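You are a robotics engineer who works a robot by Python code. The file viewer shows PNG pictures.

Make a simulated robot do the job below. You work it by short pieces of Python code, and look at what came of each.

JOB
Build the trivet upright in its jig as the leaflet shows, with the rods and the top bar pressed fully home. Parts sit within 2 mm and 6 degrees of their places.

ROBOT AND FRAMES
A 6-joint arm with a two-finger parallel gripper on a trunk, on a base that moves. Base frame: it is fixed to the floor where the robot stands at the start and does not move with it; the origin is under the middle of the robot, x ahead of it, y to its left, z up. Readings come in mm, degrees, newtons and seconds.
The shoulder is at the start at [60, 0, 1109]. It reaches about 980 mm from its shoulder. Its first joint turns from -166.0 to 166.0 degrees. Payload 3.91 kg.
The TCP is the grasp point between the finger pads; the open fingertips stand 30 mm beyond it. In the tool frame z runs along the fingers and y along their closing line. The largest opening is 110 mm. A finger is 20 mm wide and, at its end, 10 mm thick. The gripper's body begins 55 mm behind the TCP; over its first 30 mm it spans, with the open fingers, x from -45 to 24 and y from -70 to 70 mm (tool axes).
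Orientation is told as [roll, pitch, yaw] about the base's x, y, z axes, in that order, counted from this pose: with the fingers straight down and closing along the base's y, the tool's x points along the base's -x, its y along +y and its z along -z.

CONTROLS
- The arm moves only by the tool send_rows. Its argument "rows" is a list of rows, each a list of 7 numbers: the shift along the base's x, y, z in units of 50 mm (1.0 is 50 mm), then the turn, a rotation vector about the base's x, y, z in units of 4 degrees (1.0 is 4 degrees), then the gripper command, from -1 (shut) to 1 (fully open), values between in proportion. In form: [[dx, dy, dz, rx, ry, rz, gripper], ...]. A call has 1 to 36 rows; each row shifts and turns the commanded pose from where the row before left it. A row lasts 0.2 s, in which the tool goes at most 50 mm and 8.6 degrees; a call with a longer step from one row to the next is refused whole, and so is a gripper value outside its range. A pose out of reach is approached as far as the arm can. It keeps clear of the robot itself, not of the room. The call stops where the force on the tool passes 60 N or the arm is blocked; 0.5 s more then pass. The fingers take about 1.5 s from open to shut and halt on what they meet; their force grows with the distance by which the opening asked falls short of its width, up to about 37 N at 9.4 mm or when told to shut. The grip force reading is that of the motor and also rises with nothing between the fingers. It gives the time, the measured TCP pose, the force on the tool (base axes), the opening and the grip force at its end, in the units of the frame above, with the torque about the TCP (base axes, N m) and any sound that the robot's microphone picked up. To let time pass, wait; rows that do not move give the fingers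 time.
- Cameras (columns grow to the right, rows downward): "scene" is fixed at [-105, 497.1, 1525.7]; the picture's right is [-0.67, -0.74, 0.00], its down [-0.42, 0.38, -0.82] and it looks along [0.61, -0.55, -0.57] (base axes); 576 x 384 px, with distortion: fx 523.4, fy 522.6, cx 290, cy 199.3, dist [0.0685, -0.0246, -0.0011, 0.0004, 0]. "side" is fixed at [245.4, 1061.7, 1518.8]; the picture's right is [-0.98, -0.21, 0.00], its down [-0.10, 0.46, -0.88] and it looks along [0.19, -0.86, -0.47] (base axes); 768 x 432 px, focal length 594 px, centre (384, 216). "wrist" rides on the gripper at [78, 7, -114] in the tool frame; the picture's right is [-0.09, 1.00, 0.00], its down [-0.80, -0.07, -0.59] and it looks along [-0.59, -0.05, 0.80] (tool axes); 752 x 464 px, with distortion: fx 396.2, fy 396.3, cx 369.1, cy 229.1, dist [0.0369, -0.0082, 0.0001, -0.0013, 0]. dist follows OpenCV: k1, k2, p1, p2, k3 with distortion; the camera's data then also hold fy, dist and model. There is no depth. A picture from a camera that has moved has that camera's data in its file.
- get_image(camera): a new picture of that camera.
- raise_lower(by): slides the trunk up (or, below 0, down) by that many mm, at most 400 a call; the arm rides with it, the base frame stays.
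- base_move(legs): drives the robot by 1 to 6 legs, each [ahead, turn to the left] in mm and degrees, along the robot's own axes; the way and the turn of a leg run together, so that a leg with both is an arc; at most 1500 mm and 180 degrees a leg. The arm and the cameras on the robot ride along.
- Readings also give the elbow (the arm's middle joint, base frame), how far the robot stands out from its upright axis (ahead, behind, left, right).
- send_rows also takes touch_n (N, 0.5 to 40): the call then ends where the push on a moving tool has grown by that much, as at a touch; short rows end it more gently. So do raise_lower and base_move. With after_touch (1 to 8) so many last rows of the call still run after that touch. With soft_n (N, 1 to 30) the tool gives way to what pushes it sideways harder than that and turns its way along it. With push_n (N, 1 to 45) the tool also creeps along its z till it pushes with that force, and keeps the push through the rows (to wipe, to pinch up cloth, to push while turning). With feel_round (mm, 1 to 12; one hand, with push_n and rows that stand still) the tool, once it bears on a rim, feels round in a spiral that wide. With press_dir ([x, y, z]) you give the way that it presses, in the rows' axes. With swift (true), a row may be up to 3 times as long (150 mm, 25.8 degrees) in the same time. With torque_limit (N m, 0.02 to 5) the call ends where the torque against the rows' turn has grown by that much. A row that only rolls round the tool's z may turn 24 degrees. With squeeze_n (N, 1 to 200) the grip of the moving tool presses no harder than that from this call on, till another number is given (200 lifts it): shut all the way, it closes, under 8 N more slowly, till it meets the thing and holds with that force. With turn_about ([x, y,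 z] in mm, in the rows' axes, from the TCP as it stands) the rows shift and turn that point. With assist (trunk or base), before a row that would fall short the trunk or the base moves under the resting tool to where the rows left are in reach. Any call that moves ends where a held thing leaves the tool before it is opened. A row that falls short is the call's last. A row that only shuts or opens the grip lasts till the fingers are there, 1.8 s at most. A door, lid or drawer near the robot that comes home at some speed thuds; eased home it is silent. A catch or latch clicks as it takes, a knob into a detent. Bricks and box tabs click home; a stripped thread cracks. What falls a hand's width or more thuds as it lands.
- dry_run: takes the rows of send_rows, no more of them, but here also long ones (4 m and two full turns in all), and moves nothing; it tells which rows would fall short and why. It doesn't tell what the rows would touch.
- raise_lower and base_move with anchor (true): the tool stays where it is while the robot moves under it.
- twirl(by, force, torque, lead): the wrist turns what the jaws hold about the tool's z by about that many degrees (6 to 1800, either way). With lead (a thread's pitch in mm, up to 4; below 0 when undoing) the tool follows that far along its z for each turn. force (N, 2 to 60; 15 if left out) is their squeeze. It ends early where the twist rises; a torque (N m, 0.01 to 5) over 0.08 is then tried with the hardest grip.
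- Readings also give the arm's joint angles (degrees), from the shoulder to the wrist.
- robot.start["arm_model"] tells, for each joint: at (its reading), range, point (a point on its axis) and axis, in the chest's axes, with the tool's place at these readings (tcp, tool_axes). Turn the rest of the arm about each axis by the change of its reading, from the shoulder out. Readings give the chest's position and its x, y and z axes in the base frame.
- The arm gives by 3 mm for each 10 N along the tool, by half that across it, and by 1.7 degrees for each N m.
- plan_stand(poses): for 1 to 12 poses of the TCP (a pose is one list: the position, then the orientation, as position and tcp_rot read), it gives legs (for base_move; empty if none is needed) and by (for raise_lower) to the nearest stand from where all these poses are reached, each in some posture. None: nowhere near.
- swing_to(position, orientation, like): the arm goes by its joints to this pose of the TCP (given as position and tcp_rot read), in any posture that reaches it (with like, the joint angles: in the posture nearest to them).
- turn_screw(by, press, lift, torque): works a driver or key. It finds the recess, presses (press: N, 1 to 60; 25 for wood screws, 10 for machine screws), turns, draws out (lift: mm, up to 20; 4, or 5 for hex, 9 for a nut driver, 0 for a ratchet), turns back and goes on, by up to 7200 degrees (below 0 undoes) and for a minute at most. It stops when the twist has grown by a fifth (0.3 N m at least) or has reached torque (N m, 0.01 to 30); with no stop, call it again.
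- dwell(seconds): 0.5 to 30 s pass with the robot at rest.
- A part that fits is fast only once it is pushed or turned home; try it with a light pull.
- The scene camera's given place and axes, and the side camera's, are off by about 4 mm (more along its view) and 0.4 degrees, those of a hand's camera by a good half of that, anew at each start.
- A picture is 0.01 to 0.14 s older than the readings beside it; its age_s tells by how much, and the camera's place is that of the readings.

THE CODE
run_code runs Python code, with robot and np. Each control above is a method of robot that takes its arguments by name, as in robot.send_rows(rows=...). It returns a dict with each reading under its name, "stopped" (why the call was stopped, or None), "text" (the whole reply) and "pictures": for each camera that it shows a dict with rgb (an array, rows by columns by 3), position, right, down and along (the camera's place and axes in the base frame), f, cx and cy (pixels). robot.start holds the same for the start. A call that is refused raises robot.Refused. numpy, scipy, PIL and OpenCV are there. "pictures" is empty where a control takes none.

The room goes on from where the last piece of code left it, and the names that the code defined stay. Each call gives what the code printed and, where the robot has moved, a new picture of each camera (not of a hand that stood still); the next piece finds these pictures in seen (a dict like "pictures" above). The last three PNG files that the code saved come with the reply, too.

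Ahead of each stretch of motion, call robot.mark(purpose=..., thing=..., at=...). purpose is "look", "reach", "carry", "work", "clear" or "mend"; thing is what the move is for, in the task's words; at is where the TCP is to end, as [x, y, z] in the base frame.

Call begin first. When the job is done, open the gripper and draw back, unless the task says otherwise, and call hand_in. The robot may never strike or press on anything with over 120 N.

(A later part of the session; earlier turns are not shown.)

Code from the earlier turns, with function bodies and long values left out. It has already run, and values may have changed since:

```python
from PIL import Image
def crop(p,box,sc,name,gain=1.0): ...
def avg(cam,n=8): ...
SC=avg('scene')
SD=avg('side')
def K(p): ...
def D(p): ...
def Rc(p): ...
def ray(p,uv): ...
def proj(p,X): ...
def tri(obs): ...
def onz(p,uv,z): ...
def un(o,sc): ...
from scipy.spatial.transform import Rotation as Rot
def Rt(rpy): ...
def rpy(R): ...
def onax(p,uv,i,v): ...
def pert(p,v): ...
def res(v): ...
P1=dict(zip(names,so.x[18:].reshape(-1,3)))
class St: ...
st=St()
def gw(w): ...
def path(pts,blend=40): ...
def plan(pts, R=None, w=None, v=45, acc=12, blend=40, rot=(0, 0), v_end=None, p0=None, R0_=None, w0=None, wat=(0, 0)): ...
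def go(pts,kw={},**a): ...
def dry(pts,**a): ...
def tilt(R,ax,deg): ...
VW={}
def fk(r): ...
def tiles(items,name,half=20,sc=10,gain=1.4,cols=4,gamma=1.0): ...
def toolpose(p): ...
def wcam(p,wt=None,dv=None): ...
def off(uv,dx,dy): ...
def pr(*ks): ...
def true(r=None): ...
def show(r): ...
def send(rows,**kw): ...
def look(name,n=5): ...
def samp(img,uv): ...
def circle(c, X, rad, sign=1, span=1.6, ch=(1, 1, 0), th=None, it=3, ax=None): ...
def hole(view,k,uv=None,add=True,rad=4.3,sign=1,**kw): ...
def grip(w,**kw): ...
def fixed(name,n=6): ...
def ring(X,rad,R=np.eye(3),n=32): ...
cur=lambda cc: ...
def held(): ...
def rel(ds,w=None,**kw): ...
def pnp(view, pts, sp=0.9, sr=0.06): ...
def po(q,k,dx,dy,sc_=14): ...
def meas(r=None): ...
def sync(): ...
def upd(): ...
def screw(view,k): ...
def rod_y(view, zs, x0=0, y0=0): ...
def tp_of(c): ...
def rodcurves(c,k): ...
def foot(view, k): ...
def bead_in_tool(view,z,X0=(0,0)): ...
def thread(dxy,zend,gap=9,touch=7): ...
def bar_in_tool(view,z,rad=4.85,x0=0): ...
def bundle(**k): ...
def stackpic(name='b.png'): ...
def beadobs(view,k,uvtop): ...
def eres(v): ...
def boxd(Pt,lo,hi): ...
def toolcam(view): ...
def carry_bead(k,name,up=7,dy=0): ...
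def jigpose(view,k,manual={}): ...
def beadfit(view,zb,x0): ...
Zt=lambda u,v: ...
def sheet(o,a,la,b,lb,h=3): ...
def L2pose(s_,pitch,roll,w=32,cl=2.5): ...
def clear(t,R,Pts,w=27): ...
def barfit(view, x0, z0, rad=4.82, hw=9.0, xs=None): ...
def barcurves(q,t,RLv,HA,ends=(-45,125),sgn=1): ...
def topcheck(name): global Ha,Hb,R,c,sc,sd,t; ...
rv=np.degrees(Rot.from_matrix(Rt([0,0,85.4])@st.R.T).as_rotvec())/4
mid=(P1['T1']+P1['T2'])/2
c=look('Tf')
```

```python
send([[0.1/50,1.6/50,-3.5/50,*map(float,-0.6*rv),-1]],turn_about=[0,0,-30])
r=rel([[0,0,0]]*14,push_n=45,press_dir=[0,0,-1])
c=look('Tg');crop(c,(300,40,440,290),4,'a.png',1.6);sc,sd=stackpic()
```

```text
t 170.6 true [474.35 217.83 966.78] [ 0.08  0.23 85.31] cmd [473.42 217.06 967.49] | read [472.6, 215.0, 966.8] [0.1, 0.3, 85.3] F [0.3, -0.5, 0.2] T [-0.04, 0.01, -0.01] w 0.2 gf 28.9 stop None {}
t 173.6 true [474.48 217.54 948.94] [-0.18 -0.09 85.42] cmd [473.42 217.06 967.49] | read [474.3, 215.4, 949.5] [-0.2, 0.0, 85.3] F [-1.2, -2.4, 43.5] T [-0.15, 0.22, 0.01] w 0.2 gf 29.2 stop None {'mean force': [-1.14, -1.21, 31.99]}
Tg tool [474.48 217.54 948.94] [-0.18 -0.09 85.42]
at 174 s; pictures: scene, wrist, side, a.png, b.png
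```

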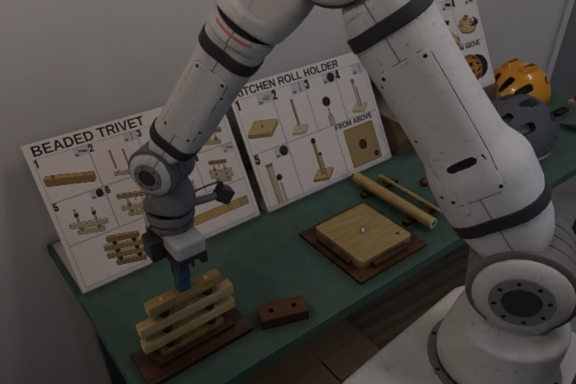

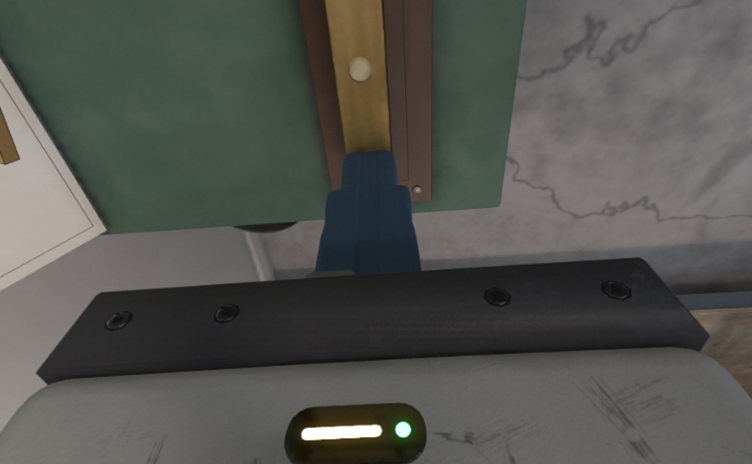

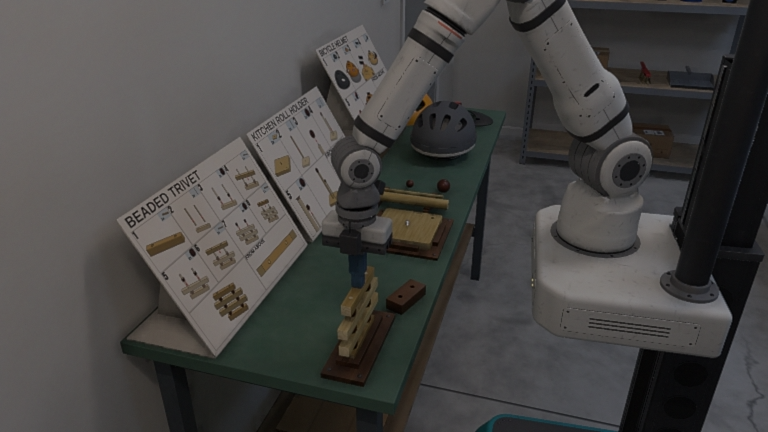

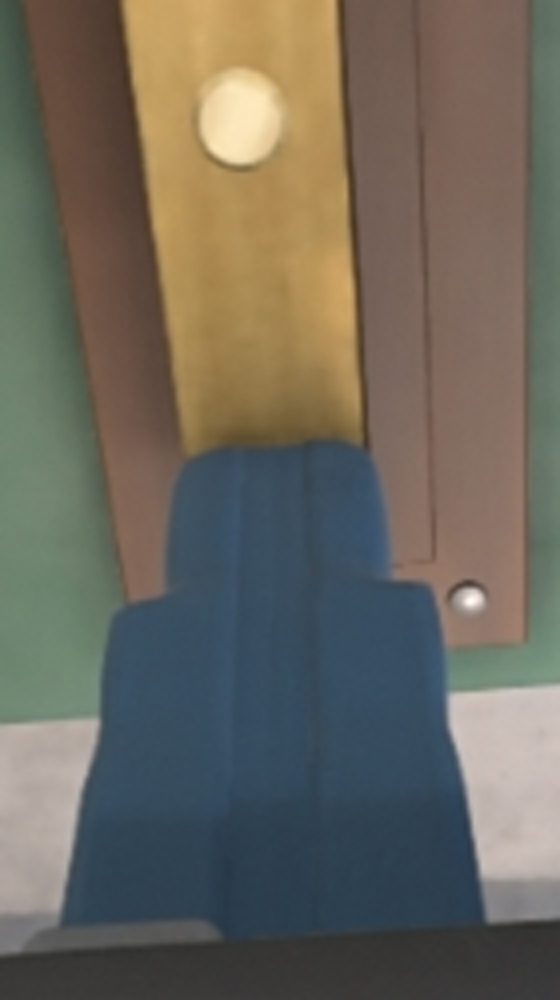

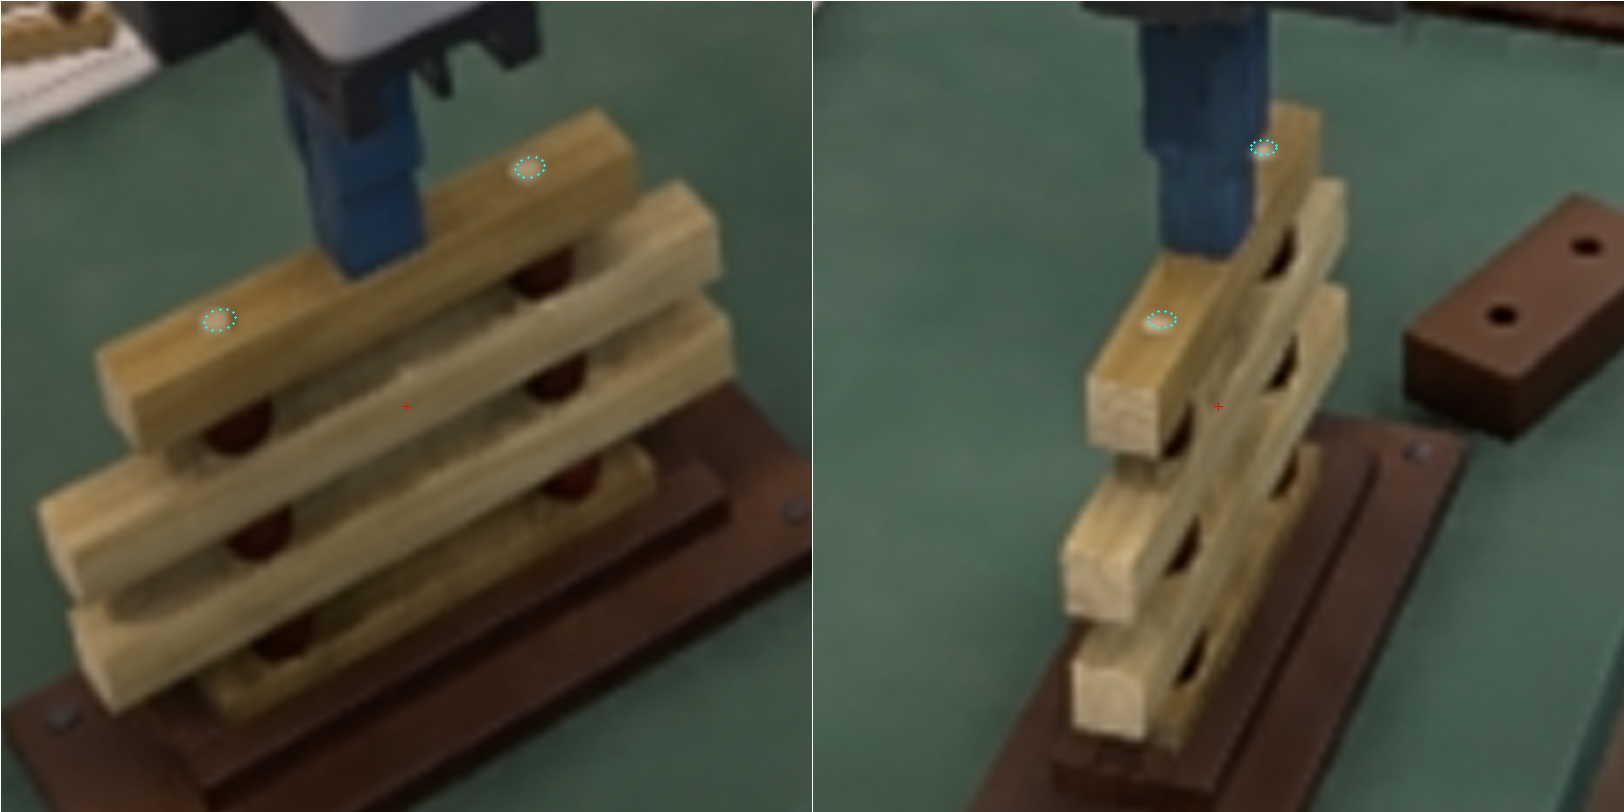

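```python
r=rel([[0,0,7],[0,0,8],[0,0,6],[0,0,3]]);sync()
assert abs(r['contact_force'][2])<3 and st.p[2]>951.5
grip(30);upd()
go([mid[0]+.3,mid[1]+.5,936],v=10,acc=6);upd()
look('Th');q=toolcam('Th');X,r_,e,cur=circle(q,[40,0,st.p[2]-920.4],3.7,-1,span=3,ch=(0,0,1),it=5);print(X,r_,e)
tiles([(q,proj(q,X)[0],1.5,[cur])],'a.png',half=40,sc=6,cols=1)
```

```text
t 174.7 true [472.18 214.8  953.97] [ 0.14  0.15 85.35] cmd [474.41 217.12 973.36] | read [471.8, 214.9, 953.6] [0.0, 0.1, 85.3] F [-0.2, 0.4, -0.4] T [0.05, -0.04, 0.01] w 0.2 gf 29.1 stop None {}
t 175.7 true [472.49 215.18 954.27] [ 0.14  0.16 85.35] cmd [472.03 215.28 954.02] | read [472.1, 215.3, 953.9] [0.0, 0.1, 85.3] F [-0.5, 0.4, 1.2] T [0.0, -0.03, 0.05] w 29.8 gf 0.1 stop None {'mean force': [0.06, -0.04, -0.37]}
t 176.8 true [476.44 218.1  938.06] [ 0.    0.25 85.43] cmd [473.71 216.23 936.  ] | read [475.1, 217.1, 937.2] [0.0, 0.2, 85.3] F [-0.3, 0.0, 0.2] T [-0.01, 0.0, -0.02] w 29.8 gf 0.1 stop None {}
Th tool [476.44 218.1  938.06] [ 0.    0.25 85.43]
[42.31  1.2  16.24] 3.4351568429591706 0.030343335749017486
at 177 s; pictures: scene, wrist, side, a.png
```

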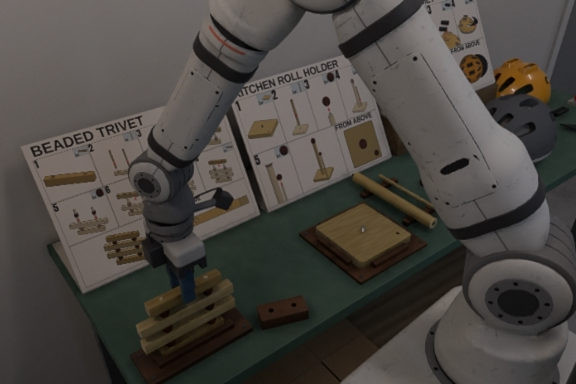

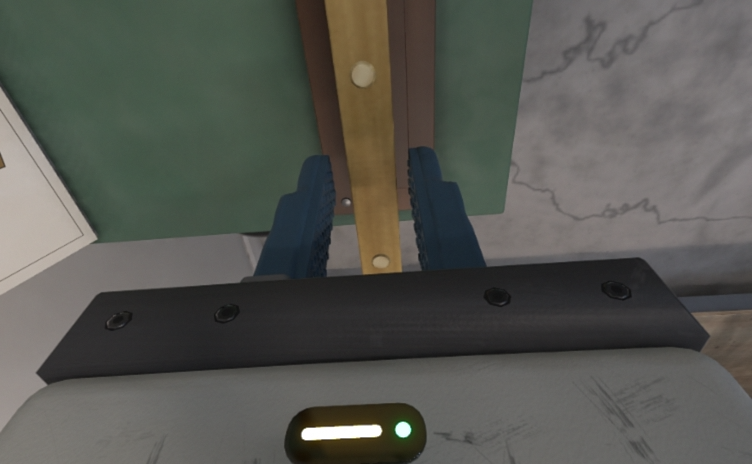

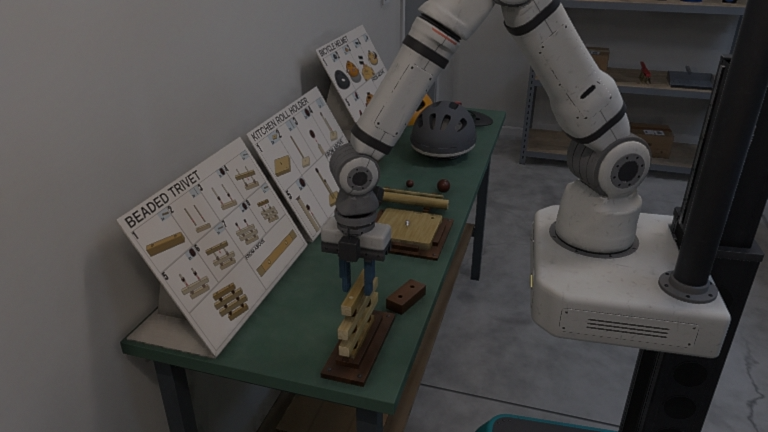

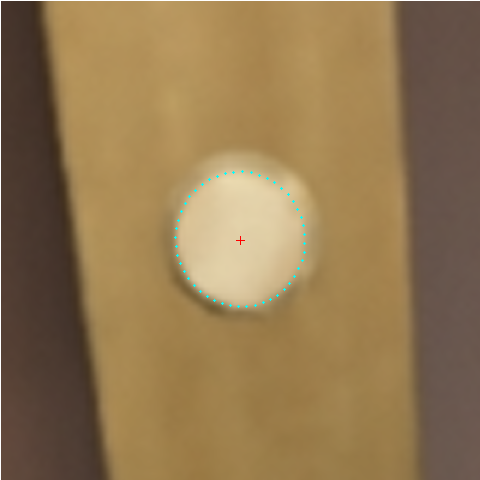

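```python
sc0=fixed('scene');sd0=fixed('side')
send([[-1.2/50,0,0,0,0,0,gw(25)],[0,0,0,0,0,0,gw(11)]])
look('Ti')
r=rel([[0,0,1.5],[0,0,1.5],[0,0,0],[0,0,0],[0,0,0]])
look('Tj');sc=fixed('scene');sd=fixed('side')
tiles([(VW[k],(372,165),1.5) for k in('Ti','Tj')],'a.png',half=115,sc=3,cols=2)
tiles([(q,proj(q,P1['h1'])[0],2) for q in(sc0,sc,sd0,sd)],'b.png',half=24,sc=9,cols=4)
```

```text
t 177.7 true [474.79 217.92 938.29] [ 0.03  0.08 85.37] cmd [473.24 216.87 936.64] | read [471.9, 216.2, 935.8] [0.0, 0.2, 85.3] F [-0.8, 0.1, 0.2] T [0.0, -0.02, -0.02] w 17.0 gf 22.3 stop None {}
Ti tool [474.79 217.92 938.29] [ 0.03  0.08 85.37]
t 178.8 true [473.19 218.04 940.46] [ 0.15  0.24 85.4 ] cmd [473.24 216.87 939.64] | read [473.2, 217.5, 938.8] [0.1, 0.3, 85.2] F [-0.1, -1.5, -1.2] T [-0.09, -0.01, 0.03] w 17.0 gf 22.2 stop None {'mean force': [0.23, -0.64, -1.51]}
Tj tool [473.19 218.04 940.46] [ 0.15  0.24 85.4 ]
at 179 s; pictures: scene, wrist, side, a.png, b.png
```

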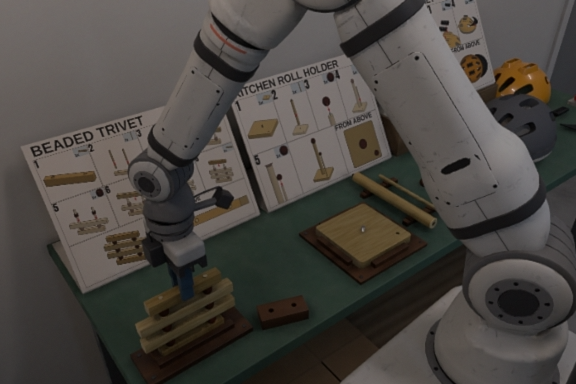

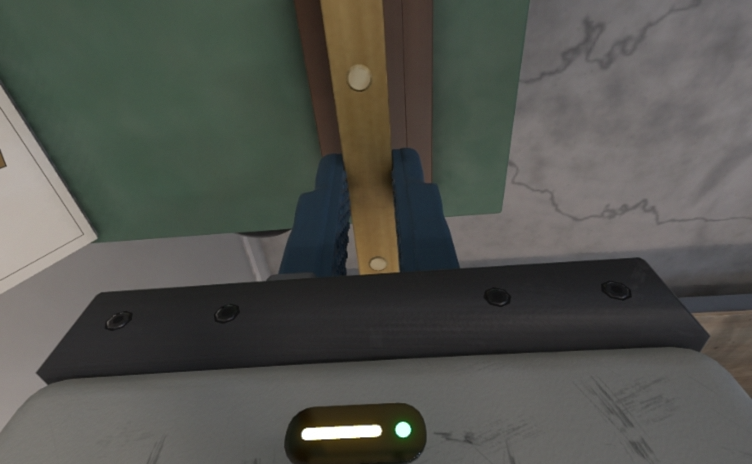

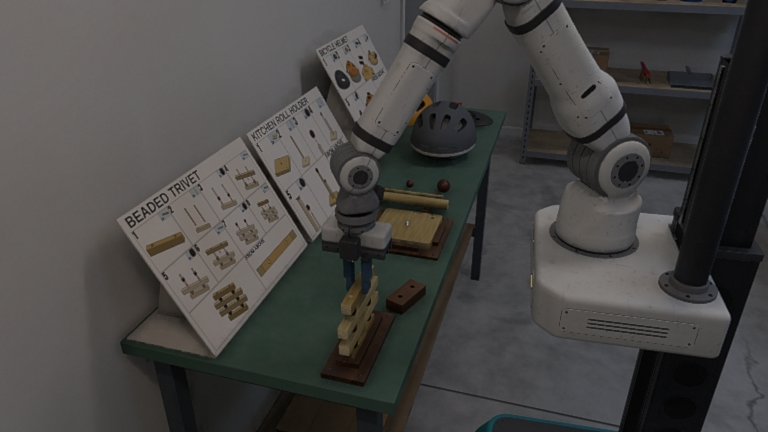

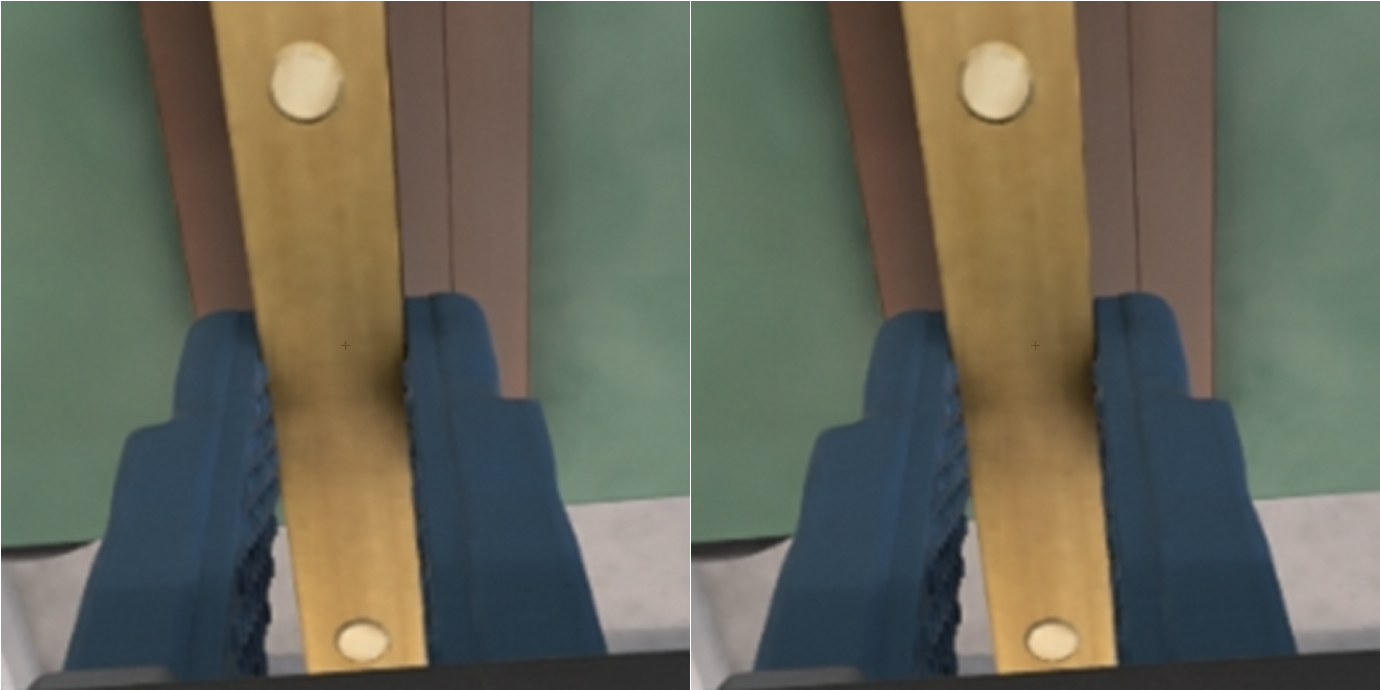

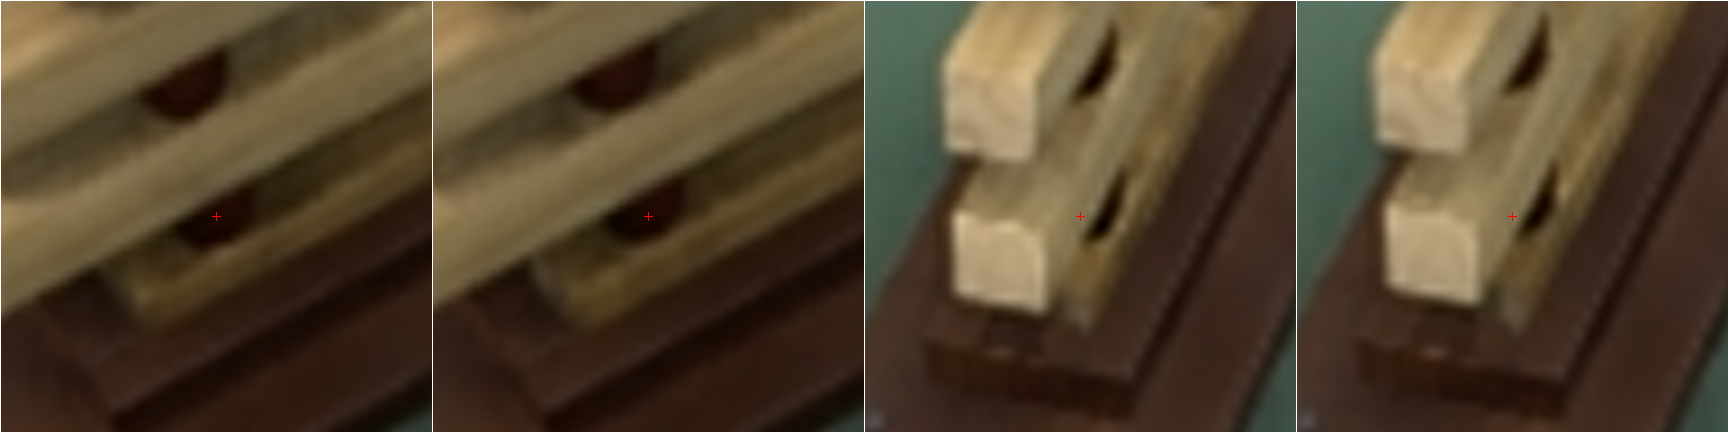

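```python
r=rel([[0,0,-2],[0,0,-2],[0,0,0],[0,0,0]])
assert r['mean force'][2]>-.5
robot.mark(purpose='clear',thing='top bar',at=[455,170,1050])
grip(45)
go([st.p+[0,0,70],[455,170,1050]],w=110,v=32,acc=9,blend=30,wat=(25,0))
c=look('end');sc=fixed('scene');sd=fixed('side')
def model(q):
    out=[];Rm=Rt([0,0,85.45]);o=np.r_[mid[:2],0]
    for zt,L in((812.3,65),(848.4,85),(884.5,85),(920.6,65)):
        out.append(proj(q,[o+[0,0,zt]+Rm@[x,y,z] for x in np.linspace(-L,L,9) for y,z in((9,0),(9,20),(-9,0))]))
    return out
tiles([(q,proj(q,mid-[0,0,55])[0],1.8,model(q)) for q in(sc,sd)],'b.png',half=62,sc=7,cols=2)
d1=np.abs(sc['rgb']/sc['rgb'][:100,:300].mean()-SC['rgb']/SC['rgb'][:100,:300].mean()).mean(2);d2=np.abs(sd['rgb']/sd['rgb'][:120,:250].mean()-SD['rgb']/SD['rgb'][:120,:250].mean()).mean(2)
Image.fromarray(np.clip(np.hstack([d1,d2[20:404]])*500,0,255).astype(np.uint8)).save('a.png')
```

```text
t 179.7 true [474.01 218.28 939.01] [ 0.01  0.29 85.22] cmd [473.24 216.87 935.64] | read [472.2, 218.2, 938.1] [0.0, 0.3, 85.2] F [-0.3, -1.5, 1.9] T [-0.07, -0.04, -0.02] w 17.0 gf 22.4 stop None {'mean force': [0.33, -2.06, 1.76]}
t 180.5 true [474.75 219.   936.79] [ 0.04  0.3  85.37] cmd [473.24 216.87 935.64] | read [473.7, 217.9, 935.4] [0.0, 0.2, 85.2] F [0.2, -0.4, 0.0] T [0.01, 0.03, 0.02] w 45.1 gf 0.0 stop None {'mean force': [0.2, -0.89, 0.71]}
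t 182.6 true [ 455.75  170.6  1050.76] [ 0.24  0.15 85.31] cmd [ 455.  170. 1050.] | read [453.8, 170.0, 1050.2] [0.2, 0.2, 85.2] F [0.1, 0.1, -0.2] T [-0.01, 0.01, 0.0] w 109.7 gf 0.1 stop None {}
end tool [ 455.75  170.6  1050.76] [ 0.24  0.15 85.31]
at 183 s; pictures: scene, wrist, side, b.png, a.png
```

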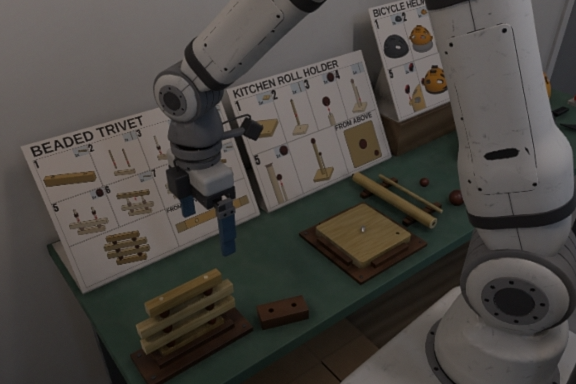

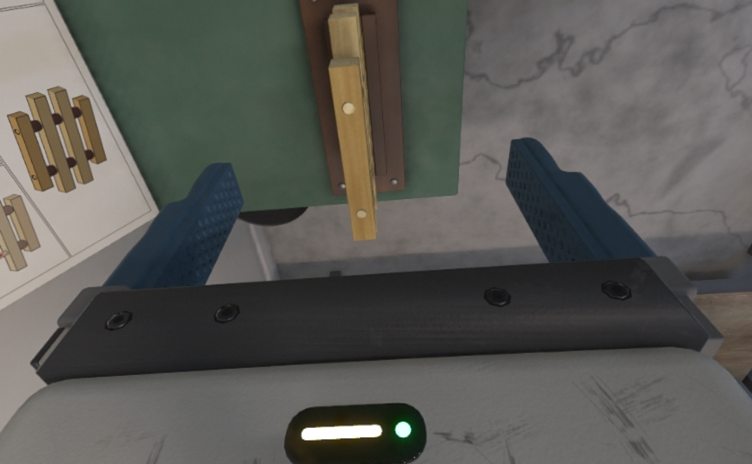

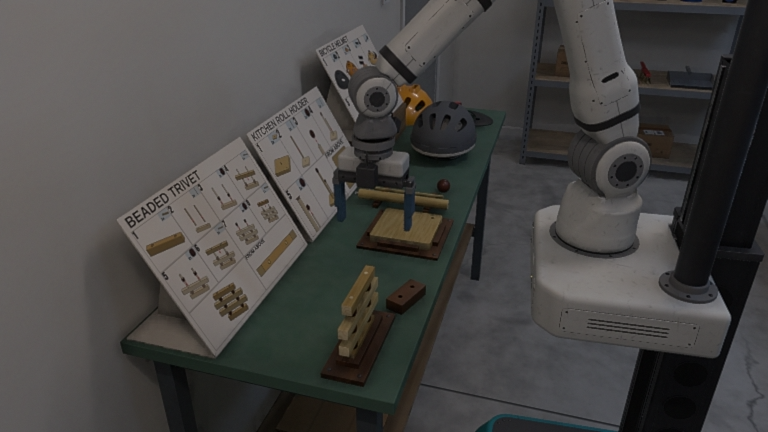

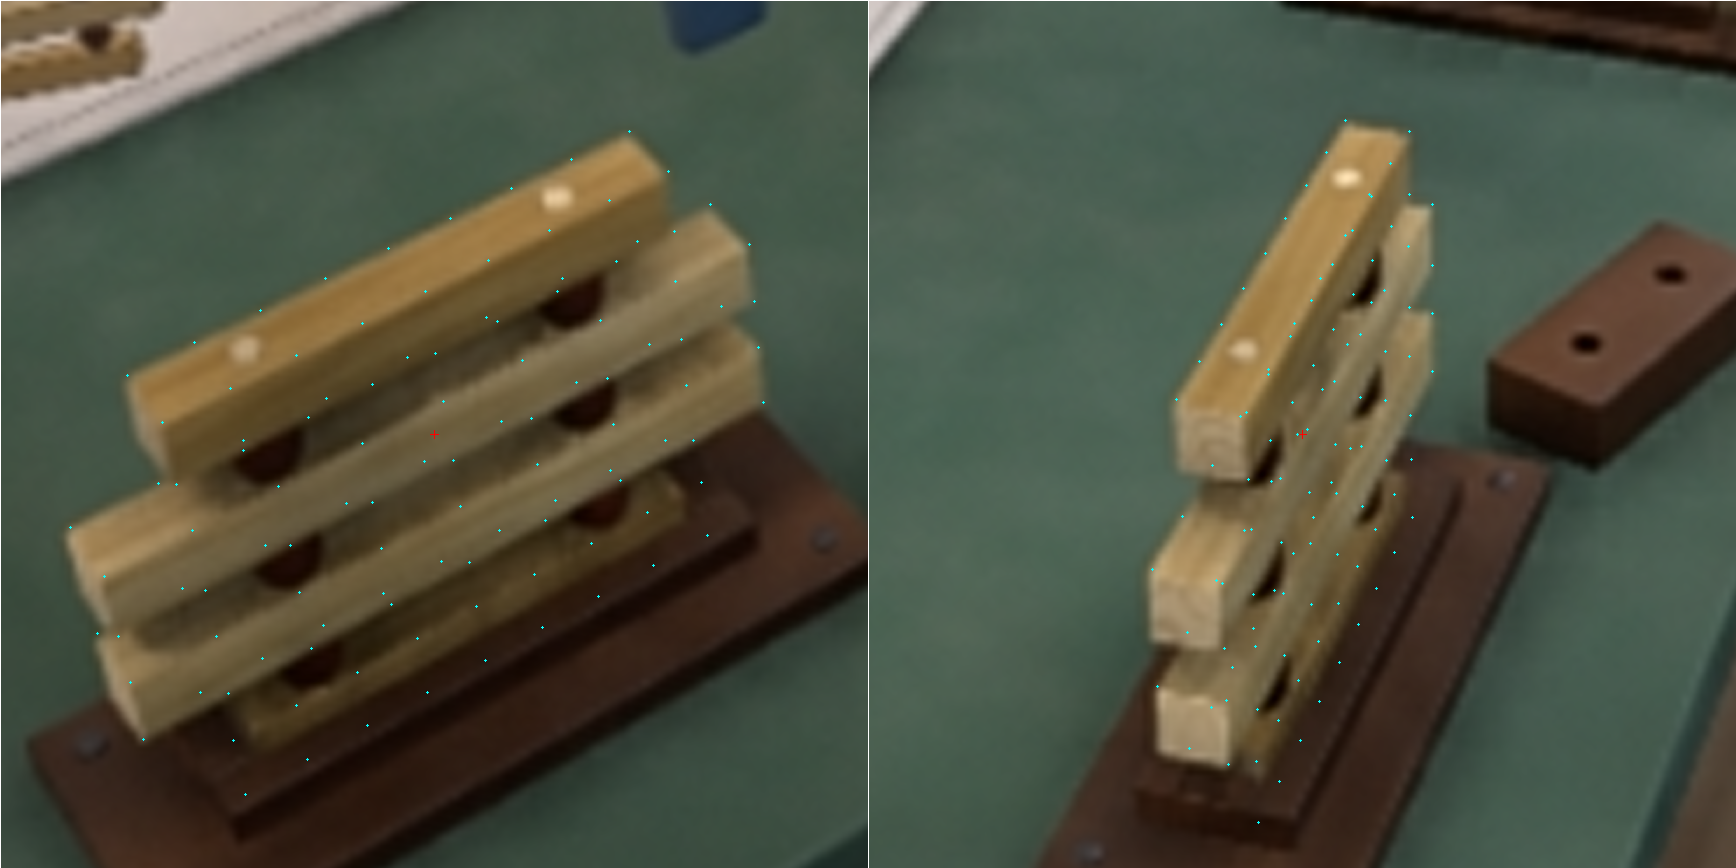

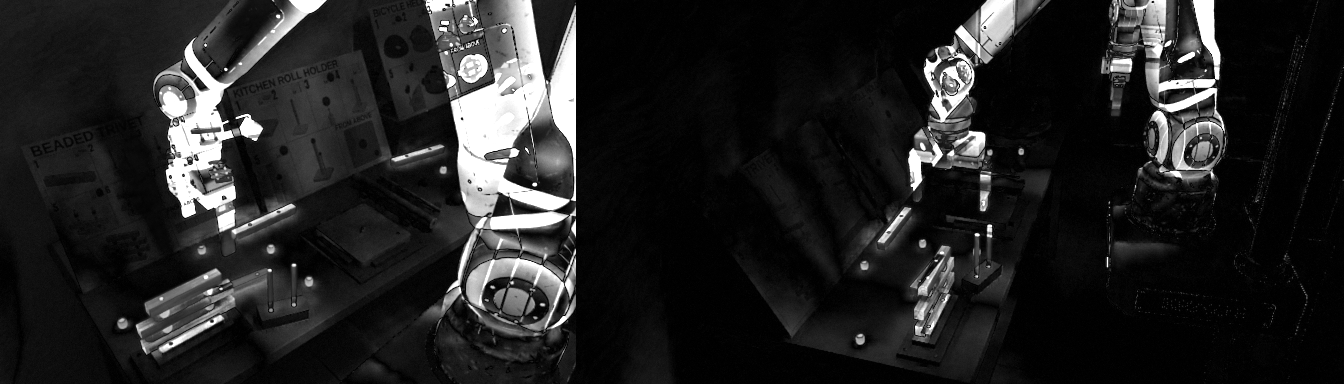

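Request:
hand_in()

```text
Handed in.
```

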